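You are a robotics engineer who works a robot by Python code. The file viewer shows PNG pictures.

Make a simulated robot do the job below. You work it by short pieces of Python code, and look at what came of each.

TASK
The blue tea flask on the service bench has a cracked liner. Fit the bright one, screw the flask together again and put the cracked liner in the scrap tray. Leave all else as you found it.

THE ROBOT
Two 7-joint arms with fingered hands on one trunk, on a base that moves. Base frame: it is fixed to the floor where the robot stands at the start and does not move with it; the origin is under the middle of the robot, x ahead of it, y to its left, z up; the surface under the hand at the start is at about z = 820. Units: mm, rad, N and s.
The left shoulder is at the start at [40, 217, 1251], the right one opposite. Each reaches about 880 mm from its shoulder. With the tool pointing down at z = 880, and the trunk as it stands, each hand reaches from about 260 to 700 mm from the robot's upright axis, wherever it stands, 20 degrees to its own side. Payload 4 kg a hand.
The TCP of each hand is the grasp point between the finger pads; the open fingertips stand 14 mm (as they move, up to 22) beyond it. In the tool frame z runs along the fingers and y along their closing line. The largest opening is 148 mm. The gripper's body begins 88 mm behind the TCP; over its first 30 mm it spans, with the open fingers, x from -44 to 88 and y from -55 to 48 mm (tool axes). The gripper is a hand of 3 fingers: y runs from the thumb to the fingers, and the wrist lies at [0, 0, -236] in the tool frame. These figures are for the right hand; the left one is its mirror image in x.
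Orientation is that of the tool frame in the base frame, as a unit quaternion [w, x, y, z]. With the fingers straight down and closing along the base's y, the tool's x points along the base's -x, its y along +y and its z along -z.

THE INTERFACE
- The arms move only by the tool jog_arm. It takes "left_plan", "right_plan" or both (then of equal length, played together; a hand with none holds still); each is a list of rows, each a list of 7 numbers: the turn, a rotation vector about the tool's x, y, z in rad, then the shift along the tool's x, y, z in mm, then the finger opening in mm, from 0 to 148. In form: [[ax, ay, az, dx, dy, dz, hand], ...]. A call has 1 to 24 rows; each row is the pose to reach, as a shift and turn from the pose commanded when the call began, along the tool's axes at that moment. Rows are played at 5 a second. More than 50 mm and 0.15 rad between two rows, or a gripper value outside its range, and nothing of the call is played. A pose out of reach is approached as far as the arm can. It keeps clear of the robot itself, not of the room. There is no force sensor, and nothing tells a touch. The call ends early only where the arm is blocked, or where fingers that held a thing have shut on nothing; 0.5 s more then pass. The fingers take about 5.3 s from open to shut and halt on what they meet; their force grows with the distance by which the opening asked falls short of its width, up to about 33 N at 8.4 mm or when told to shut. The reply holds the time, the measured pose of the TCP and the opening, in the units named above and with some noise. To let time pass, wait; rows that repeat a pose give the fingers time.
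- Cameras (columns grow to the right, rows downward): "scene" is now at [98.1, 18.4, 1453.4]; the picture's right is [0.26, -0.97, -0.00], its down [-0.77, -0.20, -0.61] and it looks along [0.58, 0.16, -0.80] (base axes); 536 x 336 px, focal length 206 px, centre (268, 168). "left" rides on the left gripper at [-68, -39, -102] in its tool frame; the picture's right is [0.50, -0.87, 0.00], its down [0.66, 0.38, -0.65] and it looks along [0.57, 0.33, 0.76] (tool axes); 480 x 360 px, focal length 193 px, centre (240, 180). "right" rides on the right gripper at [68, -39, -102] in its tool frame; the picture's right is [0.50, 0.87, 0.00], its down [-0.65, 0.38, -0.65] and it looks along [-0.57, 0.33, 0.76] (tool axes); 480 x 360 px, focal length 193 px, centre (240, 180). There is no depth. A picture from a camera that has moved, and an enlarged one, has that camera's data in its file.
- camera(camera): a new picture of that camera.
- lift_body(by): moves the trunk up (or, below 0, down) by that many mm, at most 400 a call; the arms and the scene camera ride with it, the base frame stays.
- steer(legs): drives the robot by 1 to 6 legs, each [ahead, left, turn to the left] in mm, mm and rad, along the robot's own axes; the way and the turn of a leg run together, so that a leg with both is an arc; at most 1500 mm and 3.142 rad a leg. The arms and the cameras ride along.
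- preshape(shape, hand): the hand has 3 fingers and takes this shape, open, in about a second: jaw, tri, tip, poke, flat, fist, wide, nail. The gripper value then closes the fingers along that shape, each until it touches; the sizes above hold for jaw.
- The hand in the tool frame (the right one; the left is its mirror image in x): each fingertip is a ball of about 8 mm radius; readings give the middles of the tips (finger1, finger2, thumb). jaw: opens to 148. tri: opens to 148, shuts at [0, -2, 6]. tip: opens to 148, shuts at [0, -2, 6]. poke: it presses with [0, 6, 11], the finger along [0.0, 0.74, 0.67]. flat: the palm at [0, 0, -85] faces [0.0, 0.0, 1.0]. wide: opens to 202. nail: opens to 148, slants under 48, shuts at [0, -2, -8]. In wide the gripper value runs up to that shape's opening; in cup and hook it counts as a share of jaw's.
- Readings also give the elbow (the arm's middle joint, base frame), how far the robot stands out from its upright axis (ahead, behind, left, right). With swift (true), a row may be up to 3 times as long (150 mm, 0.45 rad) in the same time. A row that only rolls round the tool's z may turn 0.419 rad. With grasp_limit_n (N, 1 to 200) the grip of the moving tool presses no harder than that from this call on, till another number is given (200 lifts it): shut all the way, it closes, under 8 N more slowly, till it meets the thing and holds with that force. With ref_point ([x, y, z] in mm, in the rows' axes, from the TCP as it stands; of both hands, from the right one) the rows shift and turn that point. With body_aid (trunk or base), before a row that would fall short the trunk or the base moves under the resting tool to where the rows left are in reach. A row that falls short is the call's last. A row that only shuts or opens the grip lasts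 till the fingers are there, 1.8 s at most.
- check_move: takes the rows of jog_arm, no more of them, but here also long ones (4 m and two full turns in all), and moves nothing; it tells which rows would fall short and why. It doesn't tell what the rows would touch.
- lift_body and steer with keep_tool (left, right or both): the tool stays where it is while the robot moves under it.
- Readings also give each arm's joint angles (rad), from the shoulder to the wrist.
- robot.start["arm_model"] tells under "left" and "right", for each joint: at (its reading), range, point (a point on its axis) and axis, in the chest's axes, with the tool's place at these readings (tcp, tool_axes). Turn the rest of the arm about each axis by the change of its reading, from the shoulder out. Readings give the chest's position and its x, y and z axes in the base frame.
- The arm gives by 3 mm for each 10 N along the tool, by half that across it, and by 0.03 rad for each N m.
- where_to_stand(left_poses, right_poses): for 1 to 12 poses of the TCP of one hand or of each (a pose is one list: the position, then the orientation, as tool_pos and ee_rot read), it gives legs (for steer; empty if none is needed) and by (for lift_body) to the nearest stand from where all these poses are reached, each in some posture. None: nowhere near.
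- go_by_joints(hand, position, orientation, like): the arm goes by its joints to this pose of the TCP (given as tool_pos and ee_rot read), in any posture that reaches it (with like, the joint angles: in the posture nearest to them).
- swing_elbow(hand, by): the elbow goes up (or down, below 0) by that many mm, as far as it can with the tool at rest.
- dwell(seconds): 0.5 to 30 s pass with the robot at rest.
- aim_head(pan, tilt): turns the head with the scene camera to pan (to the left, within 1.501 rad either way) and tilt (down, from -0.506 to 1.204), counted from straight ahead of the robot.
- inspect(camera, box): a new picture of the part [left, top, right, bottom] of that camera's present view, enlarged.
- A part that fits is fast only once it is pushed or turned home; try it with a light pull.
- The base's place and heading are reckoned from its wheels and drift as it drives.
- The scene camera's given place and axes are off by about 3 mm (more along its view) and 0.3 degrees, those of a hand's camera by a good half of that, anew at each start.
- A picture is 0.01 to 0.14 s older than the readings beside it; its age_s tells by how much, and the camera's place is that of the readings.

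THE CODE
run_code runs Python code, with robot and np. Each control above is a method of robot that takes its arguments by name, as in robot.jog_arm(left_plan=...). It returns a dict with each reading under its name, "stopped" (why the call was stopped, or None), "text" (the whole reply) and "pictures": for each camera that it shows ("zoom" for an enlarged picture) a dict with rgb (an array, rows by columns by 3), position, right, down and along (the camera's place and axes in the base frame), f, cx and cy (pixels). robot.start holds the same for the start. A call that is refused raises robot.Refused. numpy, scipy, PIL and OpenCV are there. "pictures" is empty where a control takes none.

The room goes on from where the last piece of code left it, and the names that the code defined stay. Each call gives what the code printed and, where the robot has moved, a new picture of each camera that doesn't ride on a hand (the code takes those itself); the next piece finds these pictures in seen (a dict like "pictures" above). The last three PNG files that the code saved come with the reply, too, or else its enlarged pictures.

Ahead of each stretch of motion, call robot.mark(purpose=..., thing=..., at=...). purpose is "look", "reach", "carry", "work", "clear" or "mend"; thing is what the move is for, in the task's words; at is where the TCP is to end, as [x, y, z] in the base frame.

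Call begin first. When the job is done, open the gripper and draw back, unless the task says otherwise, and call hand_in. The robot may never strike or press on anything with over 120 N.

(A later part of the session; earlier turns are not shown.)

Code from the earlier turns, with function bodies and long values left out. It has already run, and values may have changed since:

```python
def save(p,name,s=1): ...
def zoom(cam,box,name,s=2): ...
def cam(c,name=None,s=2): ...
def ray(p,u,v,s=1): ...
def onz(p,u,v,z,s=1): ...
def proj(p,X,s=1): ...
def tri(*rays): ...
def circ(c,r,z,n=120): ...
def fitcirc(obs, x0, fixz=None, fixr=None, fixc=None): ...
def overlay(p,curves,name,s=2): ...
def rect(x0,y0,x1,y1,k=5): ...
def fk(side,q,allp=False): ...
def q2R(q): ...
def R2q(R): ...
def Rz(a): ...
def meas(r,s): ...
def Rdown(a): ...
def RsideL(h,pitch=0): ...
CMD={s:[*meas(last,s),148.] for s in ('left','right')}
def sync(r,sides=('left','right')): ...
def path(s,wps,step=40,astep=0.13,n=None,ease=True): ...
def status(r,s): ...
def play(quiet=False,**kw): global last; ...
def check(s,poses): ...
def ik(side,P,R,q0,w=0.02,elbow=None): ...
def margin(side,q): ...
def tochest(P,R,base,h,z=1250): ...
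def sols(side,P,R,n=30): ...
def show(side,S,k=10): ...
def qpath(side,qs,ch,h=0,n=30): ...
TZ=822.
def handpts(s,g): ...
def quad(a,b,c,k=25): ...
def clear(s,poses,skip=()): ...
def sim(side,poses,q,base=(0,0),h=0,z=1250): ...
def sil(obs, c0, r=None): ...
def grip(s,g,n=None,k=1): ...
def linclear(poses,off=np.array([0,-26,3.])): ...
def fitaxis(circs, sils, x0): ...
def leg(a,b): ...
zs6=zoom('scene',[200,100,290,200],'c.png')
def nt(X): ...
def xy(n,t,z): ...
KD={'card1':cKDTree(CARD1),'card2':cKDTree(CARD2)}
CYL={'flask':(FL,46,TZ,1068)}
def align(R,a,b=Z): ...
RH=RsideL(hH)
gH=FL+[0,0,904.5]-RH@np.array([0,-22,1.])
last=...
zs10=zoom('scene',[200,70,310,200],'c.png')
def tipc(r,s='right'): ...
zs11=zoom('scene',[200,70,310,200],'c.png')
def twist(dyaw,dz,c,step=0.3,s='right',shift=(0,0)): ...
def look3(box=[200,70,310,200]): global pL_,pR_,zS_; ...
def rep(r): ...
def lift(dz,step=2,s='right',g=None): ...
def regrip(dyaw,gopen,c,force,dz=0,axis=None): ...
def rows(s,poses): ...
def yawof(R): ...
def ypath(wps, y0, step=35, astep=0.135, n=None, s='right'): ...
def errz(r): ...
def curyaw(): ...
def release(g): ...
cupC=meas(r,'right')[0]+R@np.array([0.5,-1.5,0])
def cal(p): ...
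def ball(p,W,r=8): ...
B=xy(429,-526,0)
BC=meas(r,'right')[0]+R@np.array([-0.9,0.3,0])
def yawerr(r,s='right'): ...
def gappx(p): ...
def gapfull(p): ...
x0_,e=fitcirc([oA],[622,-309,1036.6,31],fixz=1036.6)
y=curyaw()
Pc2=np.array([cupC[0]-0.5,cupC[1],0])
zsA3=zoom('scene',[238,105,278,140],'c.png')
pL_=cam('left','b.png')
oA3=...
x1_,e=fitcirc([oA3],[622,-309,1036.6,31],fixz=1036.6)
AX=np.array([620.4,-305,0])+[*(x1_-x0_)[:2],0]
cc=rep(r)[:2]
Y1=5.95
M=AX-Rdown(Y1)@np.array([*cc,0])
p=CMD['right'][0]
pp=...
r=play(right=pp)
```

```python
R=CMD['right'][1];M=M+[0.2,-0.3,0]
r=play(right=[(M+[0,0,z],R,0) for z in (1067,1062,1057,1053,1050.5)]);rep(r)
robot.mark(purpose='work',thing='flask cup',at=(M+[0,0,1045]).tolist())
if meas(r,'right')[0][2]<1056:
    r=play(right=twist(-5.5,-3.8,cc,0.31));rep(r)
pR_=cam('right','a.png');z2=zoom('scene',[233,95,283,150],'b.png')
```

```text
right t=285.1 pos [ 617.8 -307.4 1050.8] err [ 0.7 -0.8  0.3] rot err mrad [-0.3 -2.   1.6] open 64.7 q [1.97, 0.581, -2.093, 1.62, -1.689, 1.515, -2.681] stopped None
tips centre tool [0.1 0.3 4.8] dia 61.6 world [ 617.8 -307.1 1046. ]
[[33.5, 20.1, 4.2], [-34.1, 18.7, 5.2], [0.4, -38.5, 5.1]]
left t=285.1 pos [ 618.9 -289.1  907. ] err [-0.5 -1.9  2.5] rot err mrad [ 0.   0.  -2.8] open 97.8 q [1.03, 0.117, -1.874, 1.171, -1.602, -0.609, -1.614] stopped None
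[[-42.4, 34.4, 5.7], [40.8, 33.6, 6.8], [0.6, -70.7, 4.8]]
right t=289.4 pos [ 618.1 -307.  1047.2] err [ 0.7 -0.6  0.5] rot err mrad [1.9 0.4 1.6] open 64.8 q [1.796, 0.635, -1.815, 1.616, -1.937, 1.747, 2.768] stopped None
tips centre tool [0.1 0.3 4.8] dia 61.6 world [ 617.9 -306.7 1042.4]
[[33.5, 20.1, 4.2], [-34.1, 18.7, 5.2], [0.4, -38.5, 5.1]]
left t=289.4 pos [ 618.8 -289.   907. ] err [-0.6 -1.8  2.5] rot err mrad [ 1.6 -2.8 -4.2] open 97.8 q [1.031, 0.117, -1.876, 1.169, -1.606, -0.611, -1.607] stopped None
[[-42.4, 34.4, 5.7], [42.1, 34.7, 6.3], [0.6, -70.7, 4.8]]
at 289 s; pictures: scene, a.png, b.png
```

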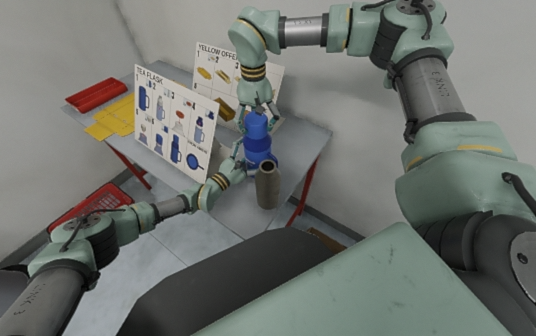

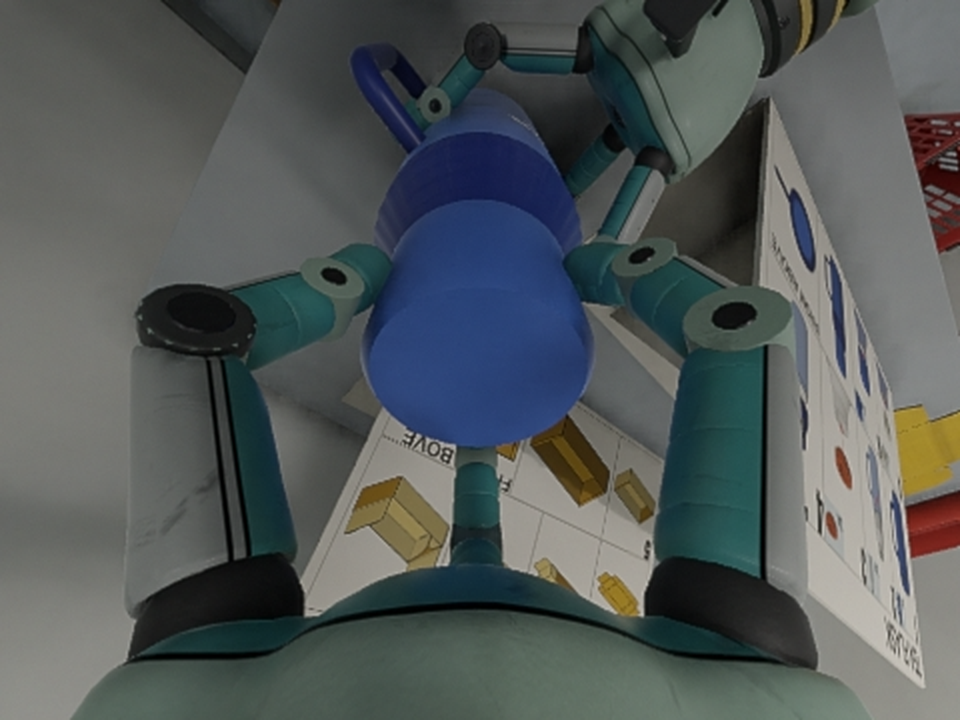

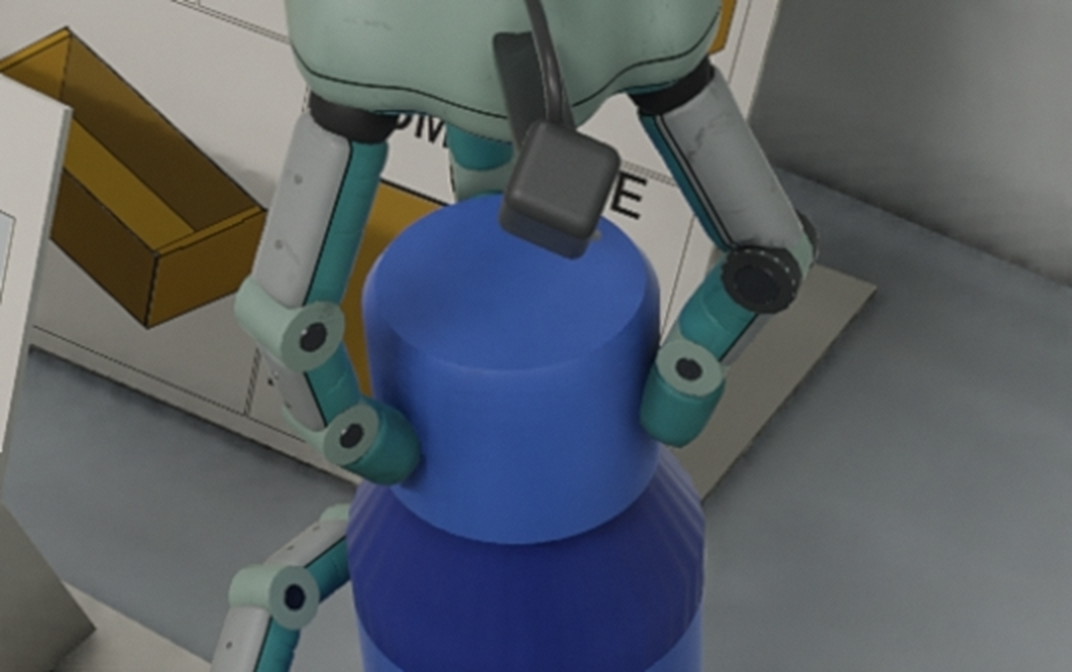

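```python
def edgepts(p,C,w=4,sign=None):
    # refine projected curve to the strongest radial edge (sub-pixel)
    from scipy.ndimage import map_coordinates,gaussian_filter
    im=gaussian_filter(p['rgb'].astype(float).sum(2),0.8);q=proj(p,C);t=np.gradient(q,axis=0);n=np.c_[t[:,1],-t[:,0]];n/=np.linalg.norm(n,axis=1)[:,None];out=[]
    s=np.arange(-w,w+.01,0.1)
    for a,b in zip(q,n):
        P=a+s[:,None]*b;v=map_coordinates(im,[P[:,1]-0.5,P[:,0]-0.5],order=3);out.append(P[np.argmax(np.abs(np.gradient(v)))])
    return np.array(out)
def arc(c,r,z,a0,a1,n=30):
    a=np.radians(np.linspace(a0,a1,n));return np.c_[c[0]+r*np.cos(a),c[1]+r*np.sin(a),np.full(n,z)]
def cupheight(p,c0,zc=1017,a=(185,260)):
    c=np.array(c0,float)
    for k in range(3):
        E=edgepts(p,arc(c,46,969,165,a[1]+10),5);x,e1=fitcirc([(p,1,E)],[c[0],c[1],969,46],fixz=969,fixr=46);c=x[:2]
    for k in range(3):
        E2=edgepts(p,arc(c,35,zc,*a),5);x,e2=fitcirc([(p,1,E2)],[c[0],c[1],zc,35],fixc=c,fixr=35);zc=x[2]
    print('seam centre',c,e1,'cup bottom z %.2f'%zc,e2)
cupheight(zs11,[624,-310],a=(200,250));cupheight(zs10,[624,-311],a=(200,250));cupheight(zs6,[624,-313],a=(200,250))
zS_=zoom('scene',[200,70,310,200],'c.png');cupheight(zS_,[621,-312],1018,a=(200,250))
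AX=np.array([617.6,-306.4,0])
r=regrip(4.4,86,cc,25,dz=0,axis=AX);cc=rep(r)[:2]
```

```text
seam centre [ 623.8 -310.3] 0.19 cup bottom z 1014.98 0.21
seam centre [ 624.  -311.8] 0.2 cup bottom z 1014.98 0.13
seam centre [ 623.5 -312.1] 0.16 cup bottom z 1014.96 0.12
seam centre [ 619.  -310.6] 1.22 cup bottom z 1015.57 0.37
opened 84.7
right t=295.9 pos [ 618.6 -305.5 1045. ] err [ 1.   0.9 -1.7] rot err mrad [-1.3 -1.5 -3.2] open 65.0 q [1.944, 0.588, -2.065, 1.613, -1.716, 1.536, -1.583] stopped None
[[35.0, 20.5, 4.7], [-33.8, 20.4, 5.2], [0.1, -39.1, 4.8]]
tips centre tool [0.6 0.6 4.9] dia 63.4 world [ 619.1 -304.8 1040.1]
[[35.0, 20.5, 4.7], [-33.8, 20.4, 5.2], [0.1, -39.1, 4.8]]
left t=295.9 pos [ 619.1 -289.   906.9] err [-0.3 -1.8  2.4] rot err mrad [ 0.1 -1.4 -0.1] open 97.8 q [1.03, 0.117, -1.874, 1.171, -1.602, -0.609, -1.614] stopped None
[[-42.4, 34.4, 5.7], [42.1, 34.7, 6.3], [0.6, -70.7, 4.8]]
at 296 s; pictures: scene, c.png
```

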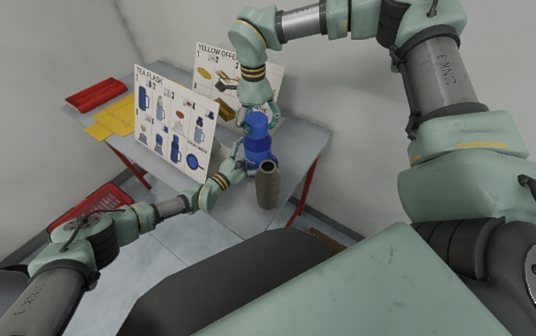

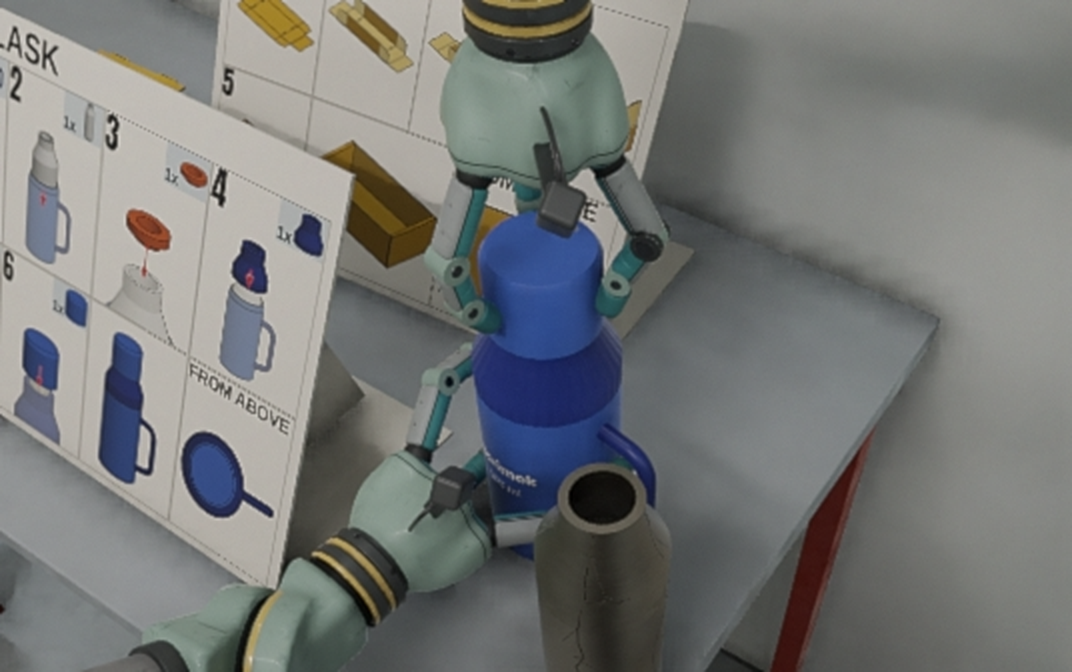

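```python
tot=0;step=0.4
while tot<4.2:
    r=play(right=twist(-step,-step*0.6,cc,step/2+1e-6),quiet=True);tot+=step
    print(round(tot,2),round(yawerr(r)),round(yawerr(r,'left')),round(errz(r),1),r['stopped'])
    if yawerr(r)>21 or yawerr(r,'left')<-22: break
    step=0.12 if yawerr(r)-yawerr(r,'left')>13 else 0.36
zS_=zoom('scene',[200,70,310,200],'c.png');cupheight(zS_,[620,-312],1016,a=(200,245));pL_=cam('left','b.png');pR_=cam('right','a.png')
```

```text
0.4 4 -4 -0.3 None
0.76 12 -16 0.4 None
0.88 14 -14 0.1 None
1.0 26 -23 1.5 None
seam centre [ 619. -310.] 0.27 cup bottom z 1015.92 0.2
at 300 s; pictures: scene, c.png, b.png, a.png
```

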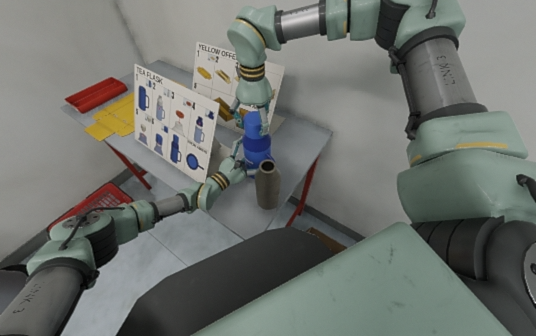

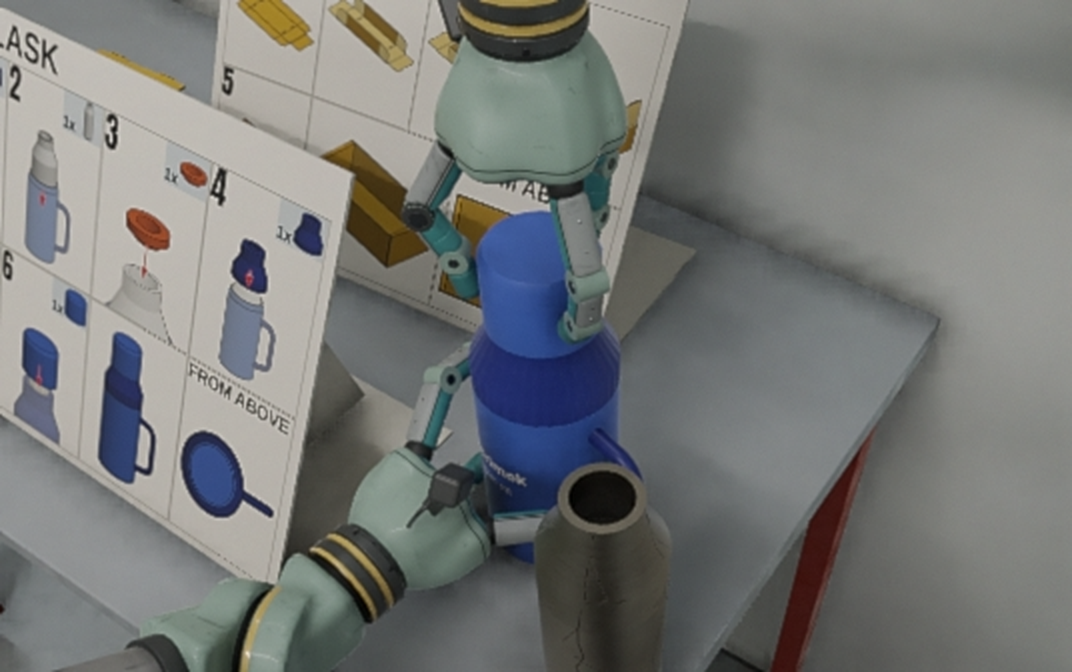

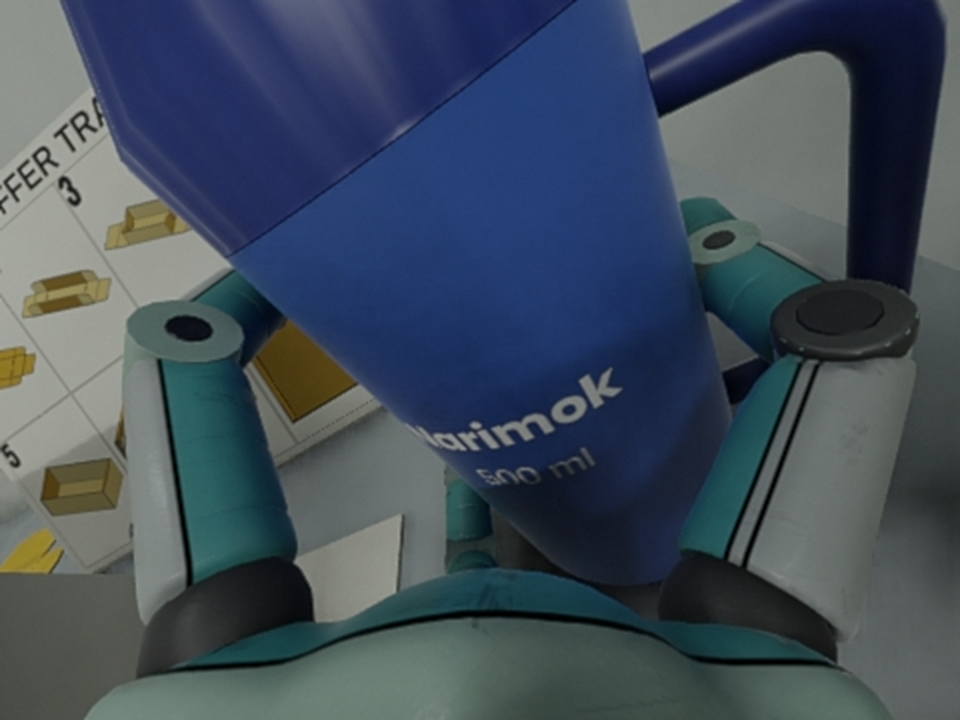

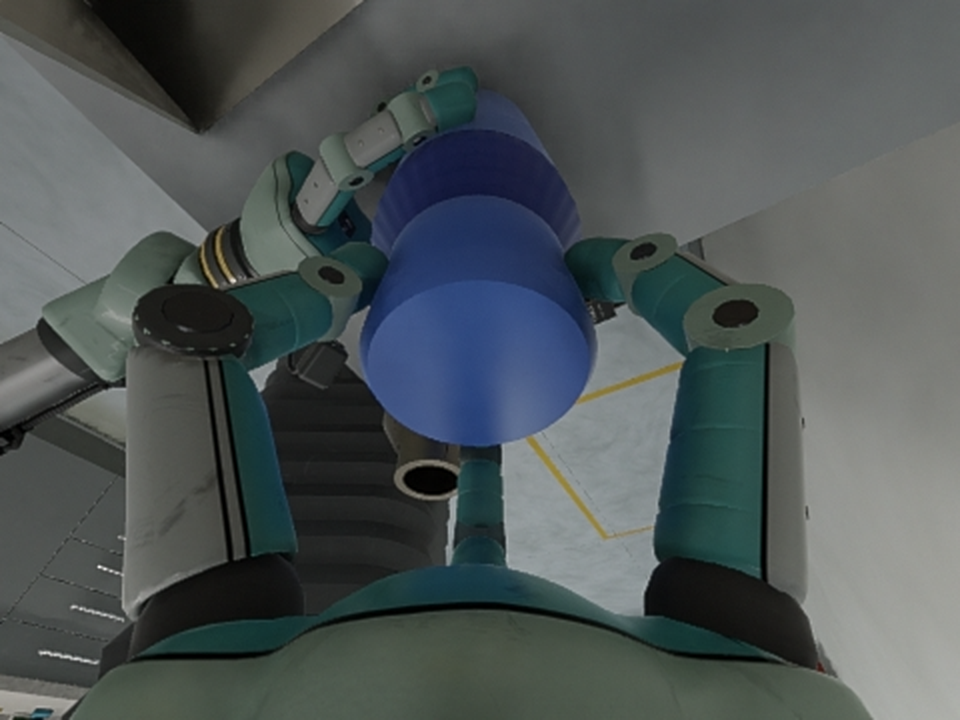

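```python
def hang(p,u,v,c,s=2):
    o,d=ray(p,u,v,s);d2=d[:2];f=o[:2]-np.array(c[:2]);a=d2@d2;b=2*f@d2;cq=f@f-83**2
    out=[]
    for sg in (-1,1):
        t=(-b+sg*np.sqrt(max(b*b-4*a*cq,0)))/(2*a);X=o+t*d;out.append((round(float(np.degrees(np.arctan2(X[1]-c[1],X[0]-c[0]))),1),round(float(X[2]))))
    return out
print('now',hang(pL_,888,180,[617.5,-306.5]))
X=onz(zS_,596,434,947,2);print('root now',np.degrees(np.arctan2(X[1]+310,X[0]-619)),X)
X=onz(zs6,712,339,947,2);print('root start',np.degrees(np.arctan2(X[1]+312.1,X[0]-623.5)),X)
print(last['left_fingertips'],meas(last,'left')[0],meas(last,'right')[0],CMD['right'][0],curyaw())
```

```text
now [(-145.9, 954), (-96.2, 912)]
root now -90.24747189148607 [ 618.8 -355.4  947. ]
root start -69.36601753844145 [ 639.9 -355.5  947. ]
[[-41.5, 34.9, 5.7], [42.1, 34.7, 6.3], [-0.6, -68.7, 3.8]] [ 620.3 -289.   906.4] [ 616.4 -305.5 1047.6] [ 617.2 -305.6 1046.1] 3.85
at 300 s; pictures: none, as the robot has not moved
```

```python
robot.mark(purpose='clear',thing='blue tea flask',at=(gH+RH[:,1]*2).tolist())
gH2=gH+RH[:,1]*2+[0,0,1]
r=play(left=[(gH,RH,142)],quiet=True)
r=play(left=[(gH2,RH,142)]);print(r['left_fingertips'])
if r['left_opening']<136: r=play(left=[(gH2,RH,142)]);print(r['left_fingertips'])
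pLa=cam('left','a.png')
robot.mark(purpose='work',thing='blue tea flask',at=CMD['right'][0].tolist())
r=play(right=twist(0.40,2.6,cc,0.1,shift=(2.5,-1.2)));rep(r)
pL_=cam('left','b.png');zS_=zoom('scene',[200,70,310,200],'c.png');cupheight(zS_,[622,-312],1016,a=(200,245))
```

```text
left t=302.0 pos [ 619.1 -285.8  908.1] err [-0.1 -0.6  2.6] rot err mrad [ 0.   0.  -5.7] open 142.7 q [1.037, 0.119, -1.876, 1.171, -1.606, -0.607, -1.607] stopped None
[[-67.6, 39.6, 5.6], [68.9, 40.6, 5.9], [-0.2, -78.9, 5.6]]
right t=303.4 pos [ 621.1 -306.7 1047.9] err [ 1.3  0.5 -0.8] rot err mrad [3.4 2.1 1.6] open 65.3 q [1.944, 0.595, -2.059, 1.613, -1.719, 1.543, -0.995] stopped None
tips centre tool [0.5 0.3 4.8] dia 62.8 world [ 621.6 -306.4 1043.1]
[[34.0, 21.0, 5.2], [-33.6, 20.0, 4.4], [0.1, -39.1, 4.8]]
left t=303.4 pos [ 619.  -285.7  908. ] err [-0.2 -0.5  2.5] rot err mrad [ 1.5 -1.3 -1.5] open 142.7 q [1.037, 0.119, -1.874, 1.171, -1.604, -0.607, -1.607] stopped None
[[-67.6, 39.6, 5.6], [68.9, 40.6, 5.9], [-0.2, -78.9, 5.6]]
seam centre [ 624.1 -310.8] 0.2 cup bottom z 1015.22 0.21
at 303 s; pictures: scene, a.png, b.png, c.png
```

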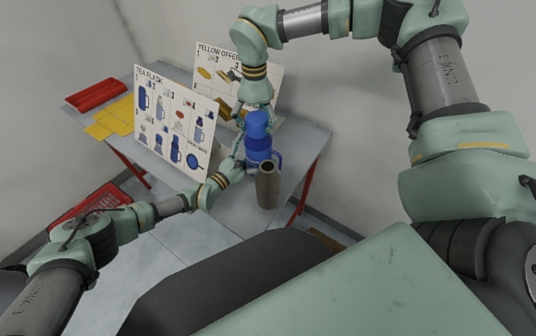

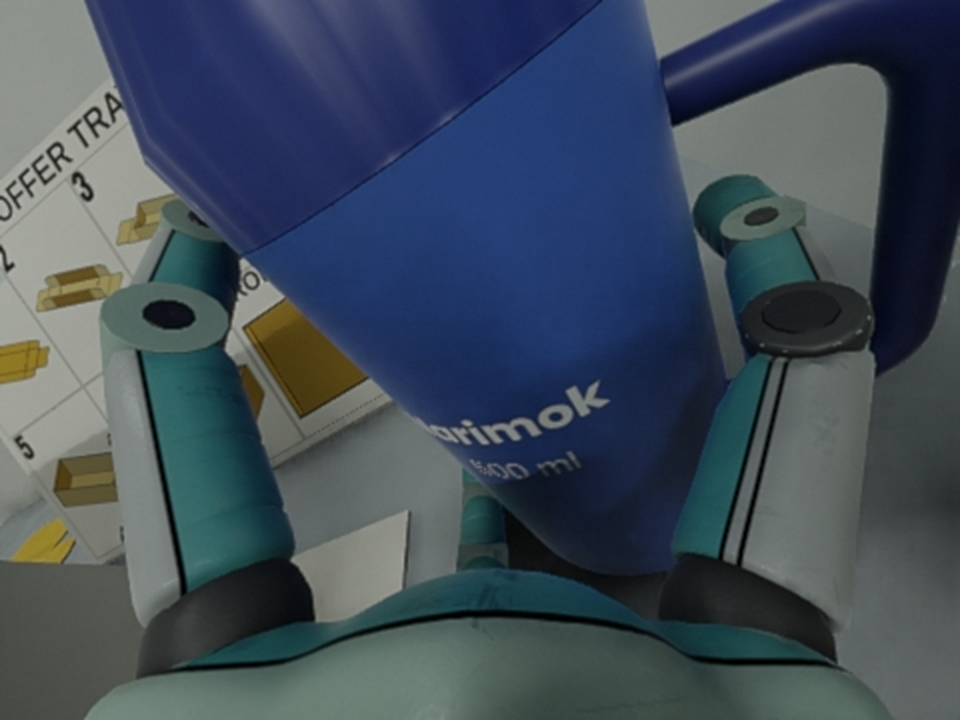

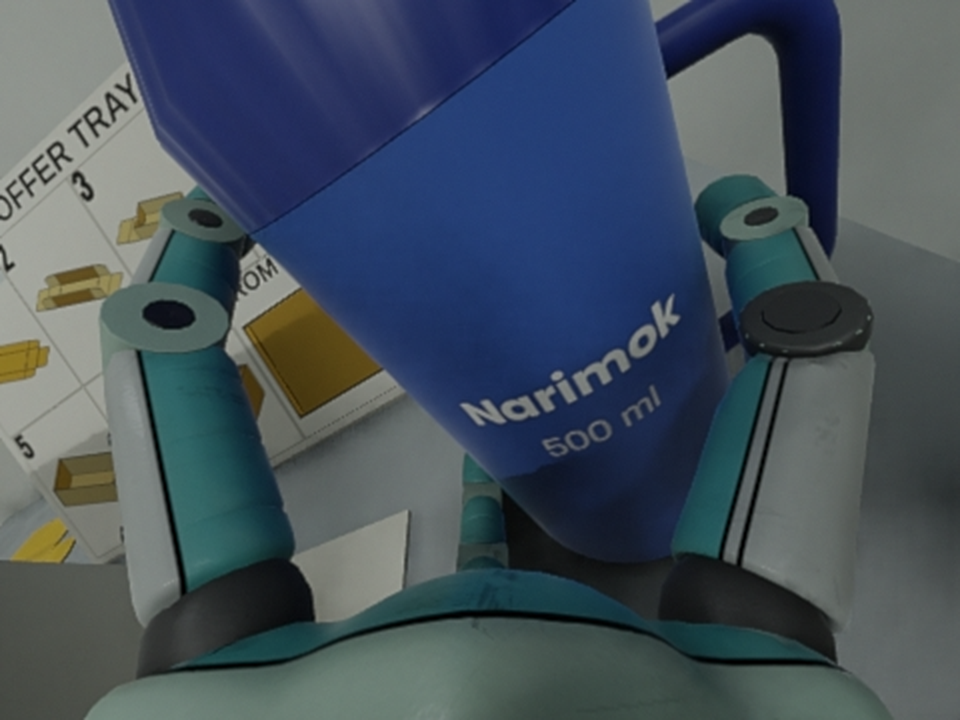

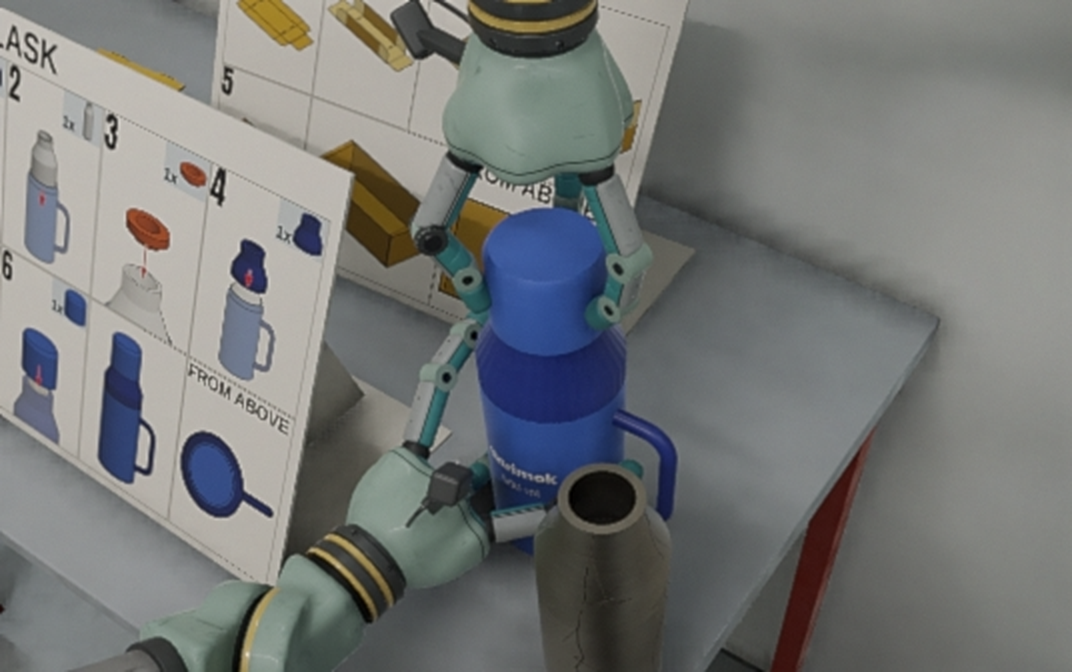

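```python
import inspect
print(CMD); print(CYL); print(B,BC,TZ)
cam('scene','s.png');cam('left','l.png');cam('right','r.png')
```

```text
{'left': [array([ 619.2, -285.2,  905.5]), array([[ 0. , -0.1,  1. ],
       [ 0. ,  1. ,  0.1],
       [-1. ,  0. ,  0. ]]), 142], 'right': [array([ 619.8, -307.2, 1048.7]), array([[ 0.4,  0.9,  0. ],
       [ 0.9, -0.4,  0. ],
       [ 0. ,  0. , -1. ]]), 0]}
{'flask': (array([ 620.3, -304.8,    0. ]), 46, 822.0, 1055), 'liner': (array([ 455. , -445.6,  822.5]), 37, 822.0, 1017)}
[ 545.9 -428.2    0. ] [ 545.8 -426.7 1014.8] 822.0
at 303 s; pictures: s.png, l.png, r.png
```

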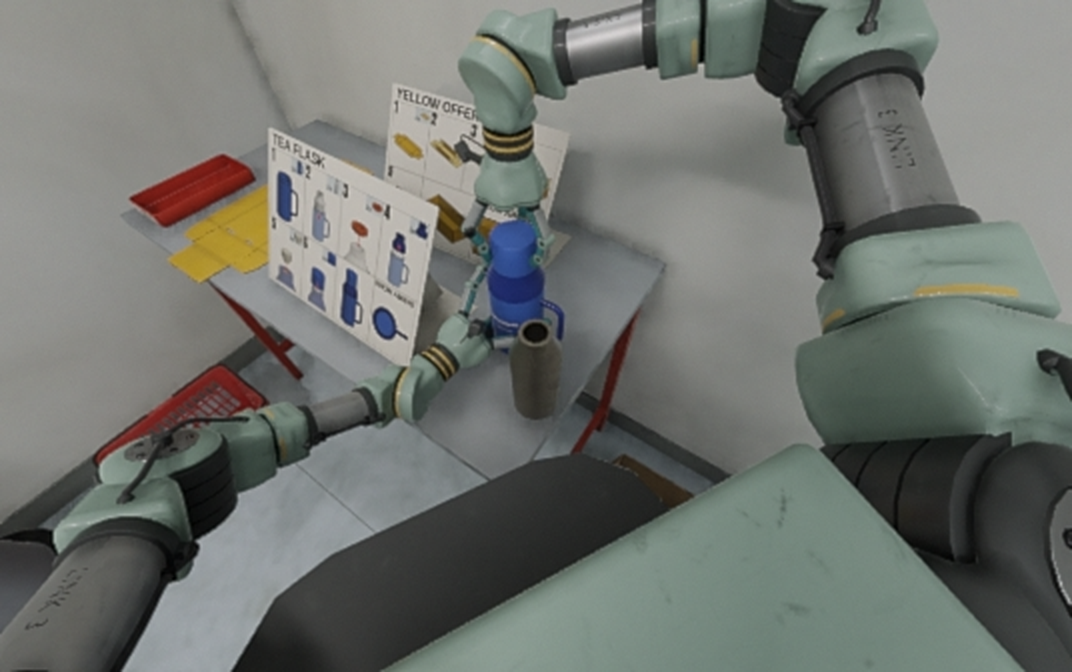

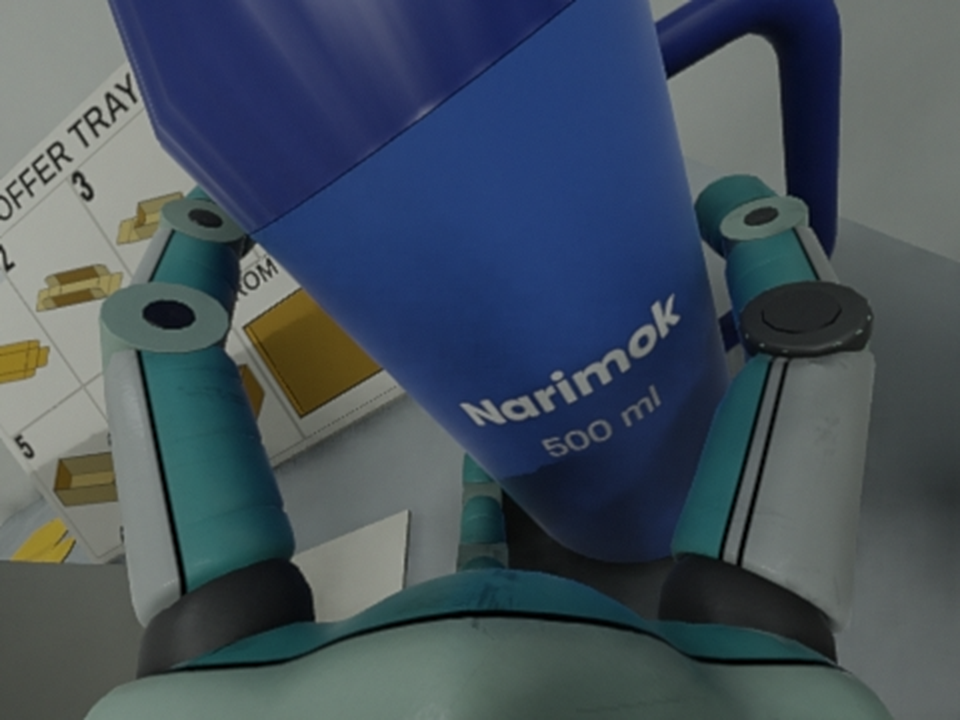

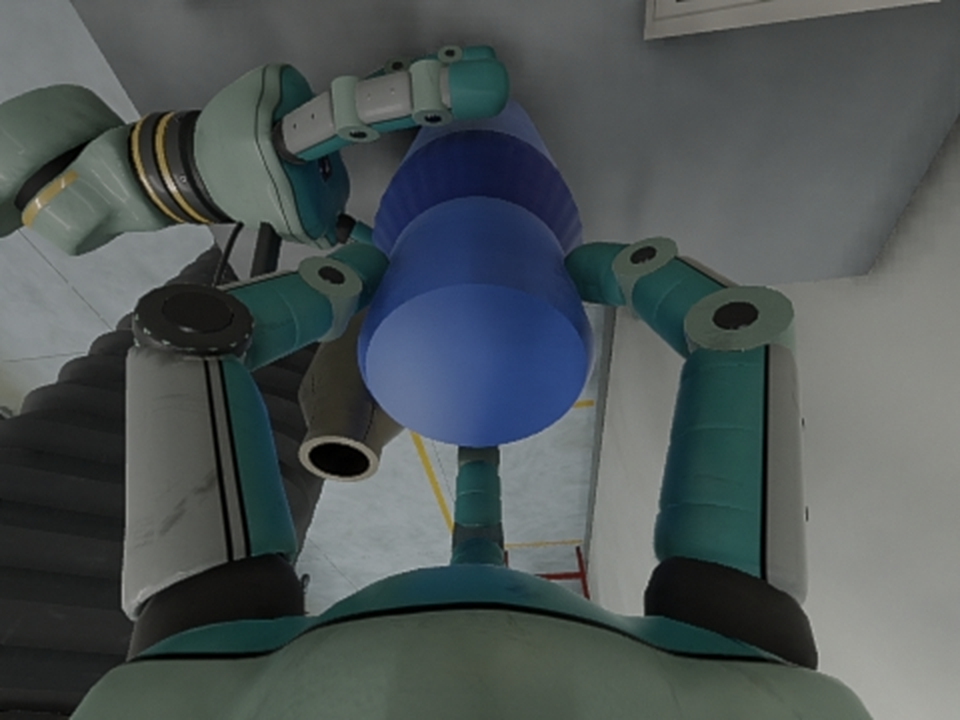

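```python
CYL['liner']=(np.array([545.8,-426.7,822.]),37,TZ,1017);CYL['flask']=(np.array([621.5,-306.5,0]),46,TZ,1071)
print(last['text'])
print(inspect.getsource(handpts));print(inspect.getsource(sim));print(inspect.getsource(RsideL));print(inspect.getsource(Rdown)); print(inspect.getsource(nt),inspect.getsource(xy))
p0=CMD['left'][0]
for d in (0,20,40,60,80,100,130,160,200,250):
    print(d,nt(p0-RH[:,2]*d),end=' ');clear('left',[(p0-RH[:,2]*d+[0,0,min(d,100)*0.15],RH,142)])
print(curyaw(), KD.keys())
```

```text
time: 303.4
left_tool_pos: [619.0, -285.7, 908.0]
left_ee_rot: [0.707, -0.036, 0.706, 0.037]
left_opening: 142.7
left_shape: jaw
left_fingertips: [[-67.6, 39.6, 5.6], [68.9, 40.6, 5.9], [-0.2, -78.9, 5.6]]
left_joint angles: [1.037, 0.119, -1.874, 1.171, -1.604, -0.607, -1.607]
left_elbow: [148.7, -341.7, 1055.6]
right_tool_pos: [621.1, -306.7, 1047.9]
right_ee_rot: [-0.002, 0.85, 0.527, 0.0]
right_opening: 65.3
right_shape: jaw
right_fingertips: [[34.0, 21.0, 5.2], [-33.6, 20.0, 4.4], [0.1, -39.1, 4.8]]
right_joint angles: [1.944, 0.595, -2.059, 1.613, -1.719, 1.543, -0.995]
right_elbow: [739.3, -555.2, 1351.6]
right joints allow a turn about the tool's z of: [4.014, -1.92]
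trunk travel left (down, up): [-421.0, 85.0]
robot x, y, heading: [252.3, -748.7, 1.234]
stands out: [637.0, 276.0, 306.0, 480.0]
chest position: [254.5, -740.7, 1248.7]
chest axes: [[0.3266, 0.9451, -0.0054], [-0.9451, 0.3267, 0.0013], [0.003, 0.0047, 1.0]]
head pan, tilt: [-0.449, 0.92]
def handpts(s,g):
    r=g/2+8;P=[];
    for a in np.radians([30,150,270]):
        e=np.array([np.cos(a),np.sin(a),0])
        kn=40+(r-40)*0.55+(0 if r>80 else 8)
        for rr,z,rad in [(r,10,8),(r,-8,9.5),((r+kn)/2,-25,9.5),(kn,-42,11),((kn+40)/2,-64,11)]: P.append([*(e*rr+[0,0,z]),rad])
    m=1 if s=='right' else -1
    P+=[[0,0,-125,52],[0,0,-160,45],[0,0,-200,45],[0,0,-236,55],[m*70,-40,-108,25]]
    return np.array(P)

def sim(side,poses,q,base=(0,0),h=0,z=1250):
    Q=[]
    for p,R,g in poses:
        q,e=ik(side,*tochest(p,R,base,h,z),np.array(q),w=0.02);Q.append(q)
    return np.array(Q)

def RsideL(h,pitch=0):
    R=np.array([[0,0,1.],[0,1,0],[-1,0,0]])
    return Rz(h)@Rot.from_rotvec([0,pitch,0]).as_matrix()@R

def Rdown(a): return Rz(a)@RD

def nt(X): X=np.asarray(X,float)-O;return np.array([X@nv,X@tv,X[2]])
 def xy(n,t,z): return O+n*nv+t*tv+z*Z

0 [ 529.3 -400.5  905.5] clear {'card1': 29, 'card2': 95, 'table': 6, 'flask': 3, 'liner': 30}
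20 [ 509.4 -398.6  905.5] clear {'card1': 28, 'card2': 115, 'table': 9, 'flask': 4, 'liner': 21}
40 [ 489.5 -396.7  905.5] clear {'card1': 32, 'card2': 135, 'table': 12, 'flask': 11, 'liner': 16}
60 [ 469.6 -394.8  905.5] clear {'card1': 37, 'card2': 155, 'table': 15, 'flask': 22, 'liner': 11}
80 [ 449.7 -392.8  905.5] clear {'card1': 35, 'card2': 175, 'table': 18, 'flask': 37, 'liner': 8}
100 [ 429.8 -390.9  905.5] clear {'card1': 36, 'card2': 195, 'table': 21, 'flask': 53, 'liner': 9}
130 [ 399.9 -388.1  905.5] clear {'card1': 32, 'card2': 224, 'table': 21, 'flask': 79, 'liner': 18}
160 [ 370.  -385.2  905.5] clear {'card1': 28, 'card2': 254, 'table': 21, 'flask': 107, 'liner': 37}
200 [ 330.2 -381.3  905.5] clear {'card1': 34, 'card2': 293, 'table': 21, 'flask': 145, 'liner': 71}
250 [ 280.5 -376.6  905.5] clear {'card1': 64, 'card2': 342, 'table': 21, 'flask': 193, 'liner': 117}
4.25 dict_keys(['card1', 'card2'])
at 303 s; pictures: none, as the robot has not moved
```

```python
zt=zoom('scene',[50,60,150,130],'t.png')
p0=CMD['left'][0];ey=RH[:,1];ez=RH[:,2]
h0=1.234;base0=np.array([252.3,-748.7,0])
wl=[(p0-ez*30+[0,0,6],RH,142),(p0-ez*90+ey*9+[0,0,18],RH,142),(p0-ez*160+ey*2+[0,0,35],RH,130),(p0-ez*260-ey*12+[0,0,75],RsideL(np.radians(5)),100)]
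pc=base0+Rz(h0)@np.array([330,-80,1025.]);print(pc,nt(pc),np.degrees(h0)-66, nt(wl[-1][0]), Rz(-h0)@(wl[-1][0]-base0))
PL=path('left',wl,step=22);clear('left',PL[2:]);check('left',PL)
for k in PL: print(nt(k[0]),end=' ');clear('left',[k])
```

```text
[ 436.9 -463.7 1025. ] [ 315.1 -539.  1025. ] 4.702991919143585 [ 269.4 -387.5  980.5] [436.7  36.8 980.5]
clear {'card1': 26, 'card2': 146, 'table': 16, 'flask': 15, 'liner': 15}
13 rows: every row is in reach
left fingertips at the last pose, as now bent (base frame): [[365.0, -285.0, 1050.0], [365.0, -285.0, 913.0], [375.0, -404.0, 982.0]]
[ 519.9 -400.   907.4] clear {'card1': 29, 'card2': 104, 'table': 7, 'flask': 4, 'liner': 25}
[ 501.2 -398.   911.1] clear {'card1': 29, 'card2': 123, 'table': 11, 'flask': 7, 'liner': 18}
[ 478.3 -392.5  915.7] clear {'card1': 33, 'card2': 146, 'table': 16, 'flask': 15, 'liner': 16}
[ 455.5 -386.4  920.3] clear {'card1': 29, 'card2': 169, 'table': 20, 'flask': 28, 'liner': 15}
[ 432.7 -381.7  925.3] clear {'card1': 27, 'card2': 192, 'table': 26, 'flask': 46, 'liner': 19}
[ 409.3 -381.   930.5] clear {'card1': 26, 'card2': 217, 'table': 33, 'flask': 67, 'liner': 24}
[ 385.8 -382.4  936.2] clear {'card1': 28, 'card2': 241, 'table': 40, 'flask': 89, 'liner': 33}
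[ 362.8 -383.4  942.8] clear {'card1': 34, 'card2': 266, 'table': 49, 'flask': 111, 'liner': 48}
[ 340.1 -384.   950.3] clear {'card1': 46, 'card2': 290, 'table': 59, 'flask': 133, 'liner': 67}
[ 317.7 -384.9  958.8] clear {'card1': 66, 'card2': 315, 'table': 71, 'flask': 154, 'liner': 86}
[ 295.6 -385.9  968.2] clear {'card1': 88, 'card2': 340, 'table': 83, 'flask': 174, 'liner': 106}
[ 278.  -387.   976.3] clear {'card1': 107, 'card2': 359, 'table': 92, 'flask': 190, 'liner': 122}
[ 269.4 -387.5  980.5] clear {'card1': 117, 'card2': 369, 'table': 97, 'flask': 198, 'liner': 130}
at 303 s; pictures: scene, t.png
```

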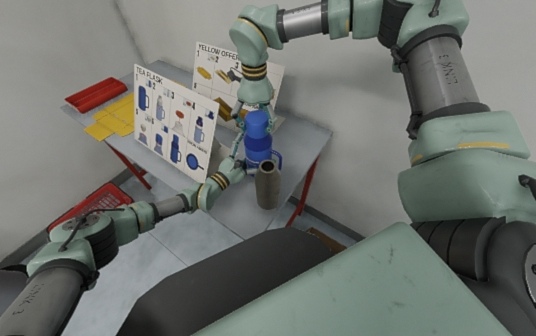

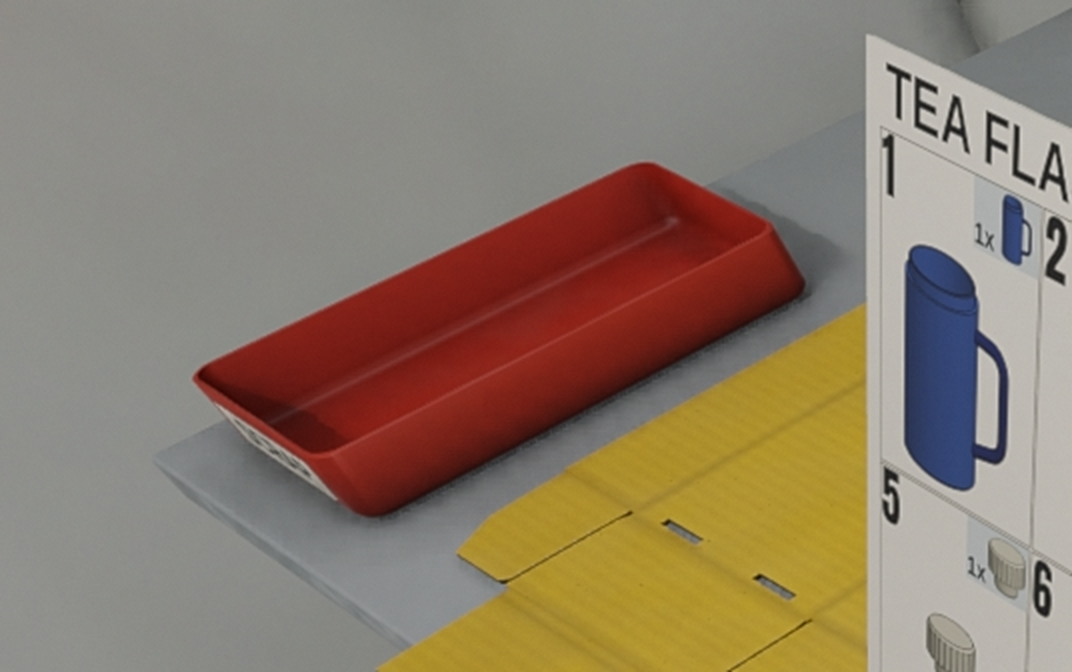

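```python
robot.mark(purpose='clear',thing='blue tea flask',at=[620,-307,1110])
r=play(right=lift(-1.5,step=2))
r=release(88)
LC=np.array([545.8,-426.7,0])
pr=CMD['right'][0]
PR=ypath([(pr+[0,0,45],4.25,88),((pr+LC)/2*[1,1,0]+[0,0,1108],4.15,76),(LC+[0,0,1068],4.05,62)],4.25,step=20)
for k in PR: print(k[0],round(k[2]),end=' ');clear('right',[k])
check('right',PR)
cam('right','r.png')
```

```text
right t=304.0 pos [ 619.5 -307.5 1046.1] err [-0.3 -0.3 -1.1] rot err mrad [3.4 2.1 1.6] open 65.3 q [1.943, 0.593, -2.059, 1.616, -1.721, 1.539, -0.99] stopped None
opened 86.7 [[44.7, 25.1, 6.1], [-45.9, 26.2, 6.1], [-0.2, -50.7, 6.4]]
[ 619.8 -307.2 1060.3] 88 clear {'card1': 70, 'card2': 168, 'table': 220, 'flask': -5, 'liner': 66}
[ 619.8 -307.2 1080.1] 88 clear {'card1': 73, 'card2': 177, 'table': 240, 'flask': -4, 'liner': 76}
[ 619.7 -307.4 1093.3] 88 clear {'card1': 74, 'card2': 184, 'table': 253, 'flask': 5, 'liner': 85}
[ 613.1 -317.9 1100.1] 84 clear {'card1': 85, 'card2': 198, 'table': 260, 'flask': 11, 'liner': 83}
[ 600.5 -338.4 1105.2] 81 clear {'card1': 105, 'card2': 221, 'table': 265, 'flask': 16, 'liner': 76}
[ 587.1 -360.1 1107.8] 77 clear {'card1': 126, 'card2': 244, 'table': 268, 'flask': 19, 'liner': 73}
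[ 576.8 -376.7 1106.8] 74 clear {'card1': 134, 'card2': 262, 'table': 267, 'flask': 18, 'liner': 72}
[ 567.2 -392.2 1100.4] 70 clear {'card1': 138, 'card2': 276, 'table': 260, 'flask': 22, 'liner': 65}
[ 557.9 -407.2 1089.2] 67 clear {'card1': 142, 'card2': 288, 'table': 249, 'flask': 35, 'liner': 54}
[ 550.2 -419.6 1076.5] 64 clear {'card1': 144, 'card2': 297, 'table': 237, 'flask': 50, 'liner': 42}
[ 545.8 -426.7 1068. ] 62 clear {'card1': 146, 'card2': 302, 'table': 228, 'flask': 57, 'liner': 33}
11 rows: every row is in reach
right fingertips at the last pose, as now bent (base frame): [[594.0, -407.0, 1062.0], [539.0, -478.0, 1062.0], [506.0, -395.0, 1062.0]]
at 305 s; pictures: scene, r.png
```

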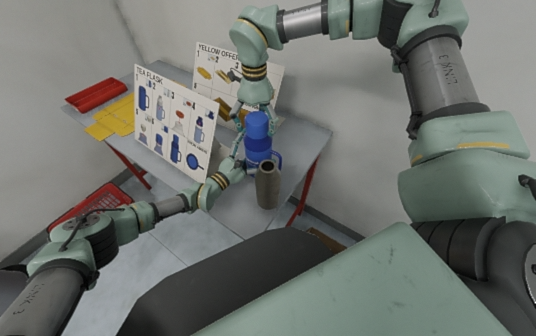

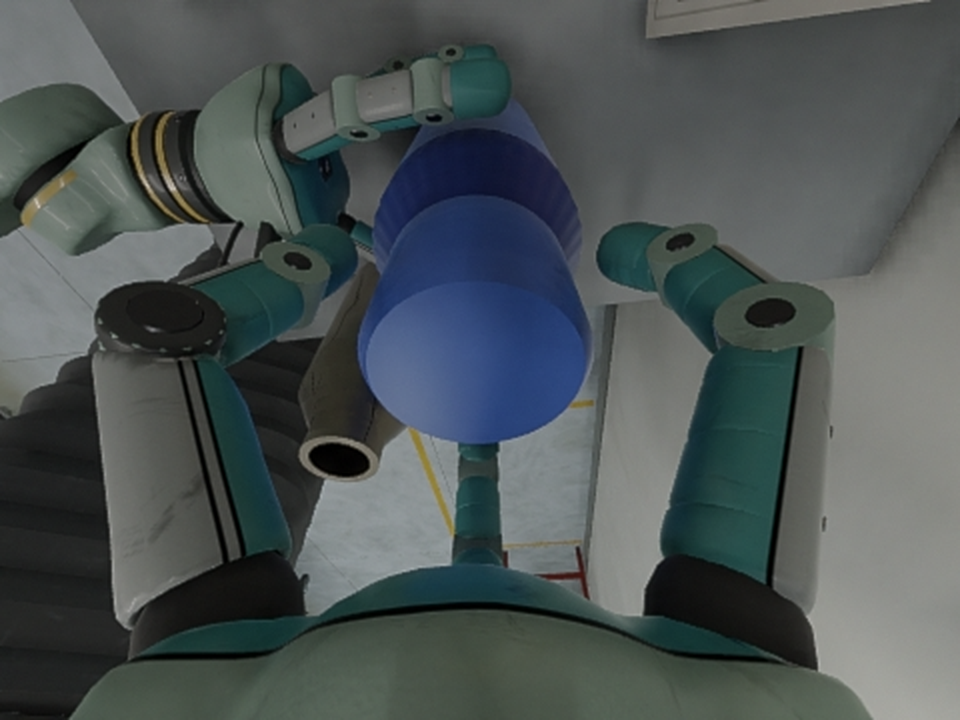

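```python
PR=ypath([(pr+[0,0,50],4.25,88),((pr+LC)/2*[1,1,0]+[0,0,1113],4.15,76),(LC+[0,0,1062],4.05,62)],4.25,step=20,n=len(PL))
print(len(PR),len(PL));clear('right',PR[4:])
robot.mark(purpose='reach',thing='cracked liner',at=[545.8,-426.7,1014.5])
r=play(left=PL,right=PR)
pR=cam('right','r.png')
zS_=zoom('scene',[200,70,310,200],'c.png');print(cupheight(zS_,[624,-311],1016,a=(200,245)))
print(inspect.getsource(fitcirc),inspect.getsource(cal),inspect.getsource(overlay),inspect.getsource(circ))
print(r['text'])
```

```text
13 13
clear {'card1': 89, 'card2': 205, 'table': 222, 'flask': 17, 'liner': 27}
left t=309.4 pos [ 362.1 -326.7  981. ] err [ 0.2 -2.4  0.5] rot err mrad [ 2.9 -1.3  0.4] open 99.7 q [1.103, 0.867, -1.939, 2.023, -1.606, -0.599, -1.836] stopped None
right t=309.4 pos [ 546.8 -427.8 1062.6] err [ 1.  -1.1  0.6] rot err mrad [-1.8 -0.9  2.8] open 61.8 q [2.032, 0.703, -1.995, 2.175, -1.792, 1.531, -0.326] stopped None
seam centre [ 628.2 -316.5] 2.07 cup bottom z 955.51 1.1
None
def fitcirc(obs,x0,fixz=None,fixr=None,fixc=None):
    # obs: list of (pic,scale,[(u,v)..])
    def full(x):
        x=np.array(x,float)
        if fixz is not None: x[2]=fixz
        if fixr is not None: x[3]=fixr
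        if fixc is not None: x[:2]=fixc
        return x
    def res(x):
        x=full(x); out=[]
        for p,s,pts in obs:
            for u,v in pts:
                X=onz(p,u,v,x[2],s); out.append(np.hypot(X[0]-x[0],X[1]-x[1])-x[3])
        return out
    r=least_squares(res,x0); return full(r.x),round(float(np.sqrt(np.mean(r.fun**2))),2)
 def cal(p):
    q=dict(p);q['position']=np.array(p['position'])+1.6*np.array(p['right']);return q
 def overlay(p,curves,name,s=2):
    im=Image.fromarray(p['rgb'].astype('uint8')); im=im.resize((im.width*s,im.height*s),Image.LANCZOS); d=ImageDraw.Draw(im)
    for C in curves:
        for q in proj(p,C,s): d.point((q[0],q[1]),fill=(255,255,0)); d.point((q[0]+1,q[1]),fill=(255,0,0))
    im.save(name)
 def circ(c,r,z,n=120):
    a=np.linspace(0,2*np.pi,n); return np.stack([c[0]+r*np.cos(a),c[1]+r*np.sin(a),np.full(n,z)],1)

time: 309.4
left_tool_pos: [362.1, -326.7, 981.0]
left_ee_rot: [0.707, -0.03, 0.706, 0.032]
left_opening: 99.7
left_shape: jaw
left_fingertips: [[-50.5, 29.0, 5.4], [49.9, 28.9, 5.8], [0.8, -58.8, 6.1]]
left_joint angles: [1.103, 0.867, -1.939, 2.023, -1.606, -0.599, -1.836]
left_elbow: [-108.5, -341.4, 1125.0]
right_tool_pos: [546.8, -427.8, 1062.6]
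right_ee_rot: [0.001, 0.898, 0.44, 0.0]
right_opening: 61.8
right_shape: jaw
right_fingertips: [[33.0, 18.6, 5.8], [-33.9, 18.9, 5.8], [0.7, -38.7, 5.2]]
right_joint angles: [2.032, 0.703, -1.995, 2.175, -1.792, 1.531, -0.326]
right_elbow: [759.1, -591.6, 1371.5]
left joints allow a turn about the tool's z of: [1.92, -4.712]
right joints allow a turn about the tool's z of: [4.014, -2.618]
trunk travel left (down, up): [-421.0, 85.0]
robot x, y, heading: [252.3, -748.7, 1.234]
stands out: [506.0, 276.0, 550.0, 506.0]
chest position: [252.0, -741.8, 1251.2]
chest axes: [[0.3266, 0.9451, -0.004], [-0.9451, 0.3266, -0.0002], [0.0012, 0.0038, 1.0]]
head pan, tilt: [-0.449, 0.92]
at 309 s; pictures: scene, r.png, c.png
```

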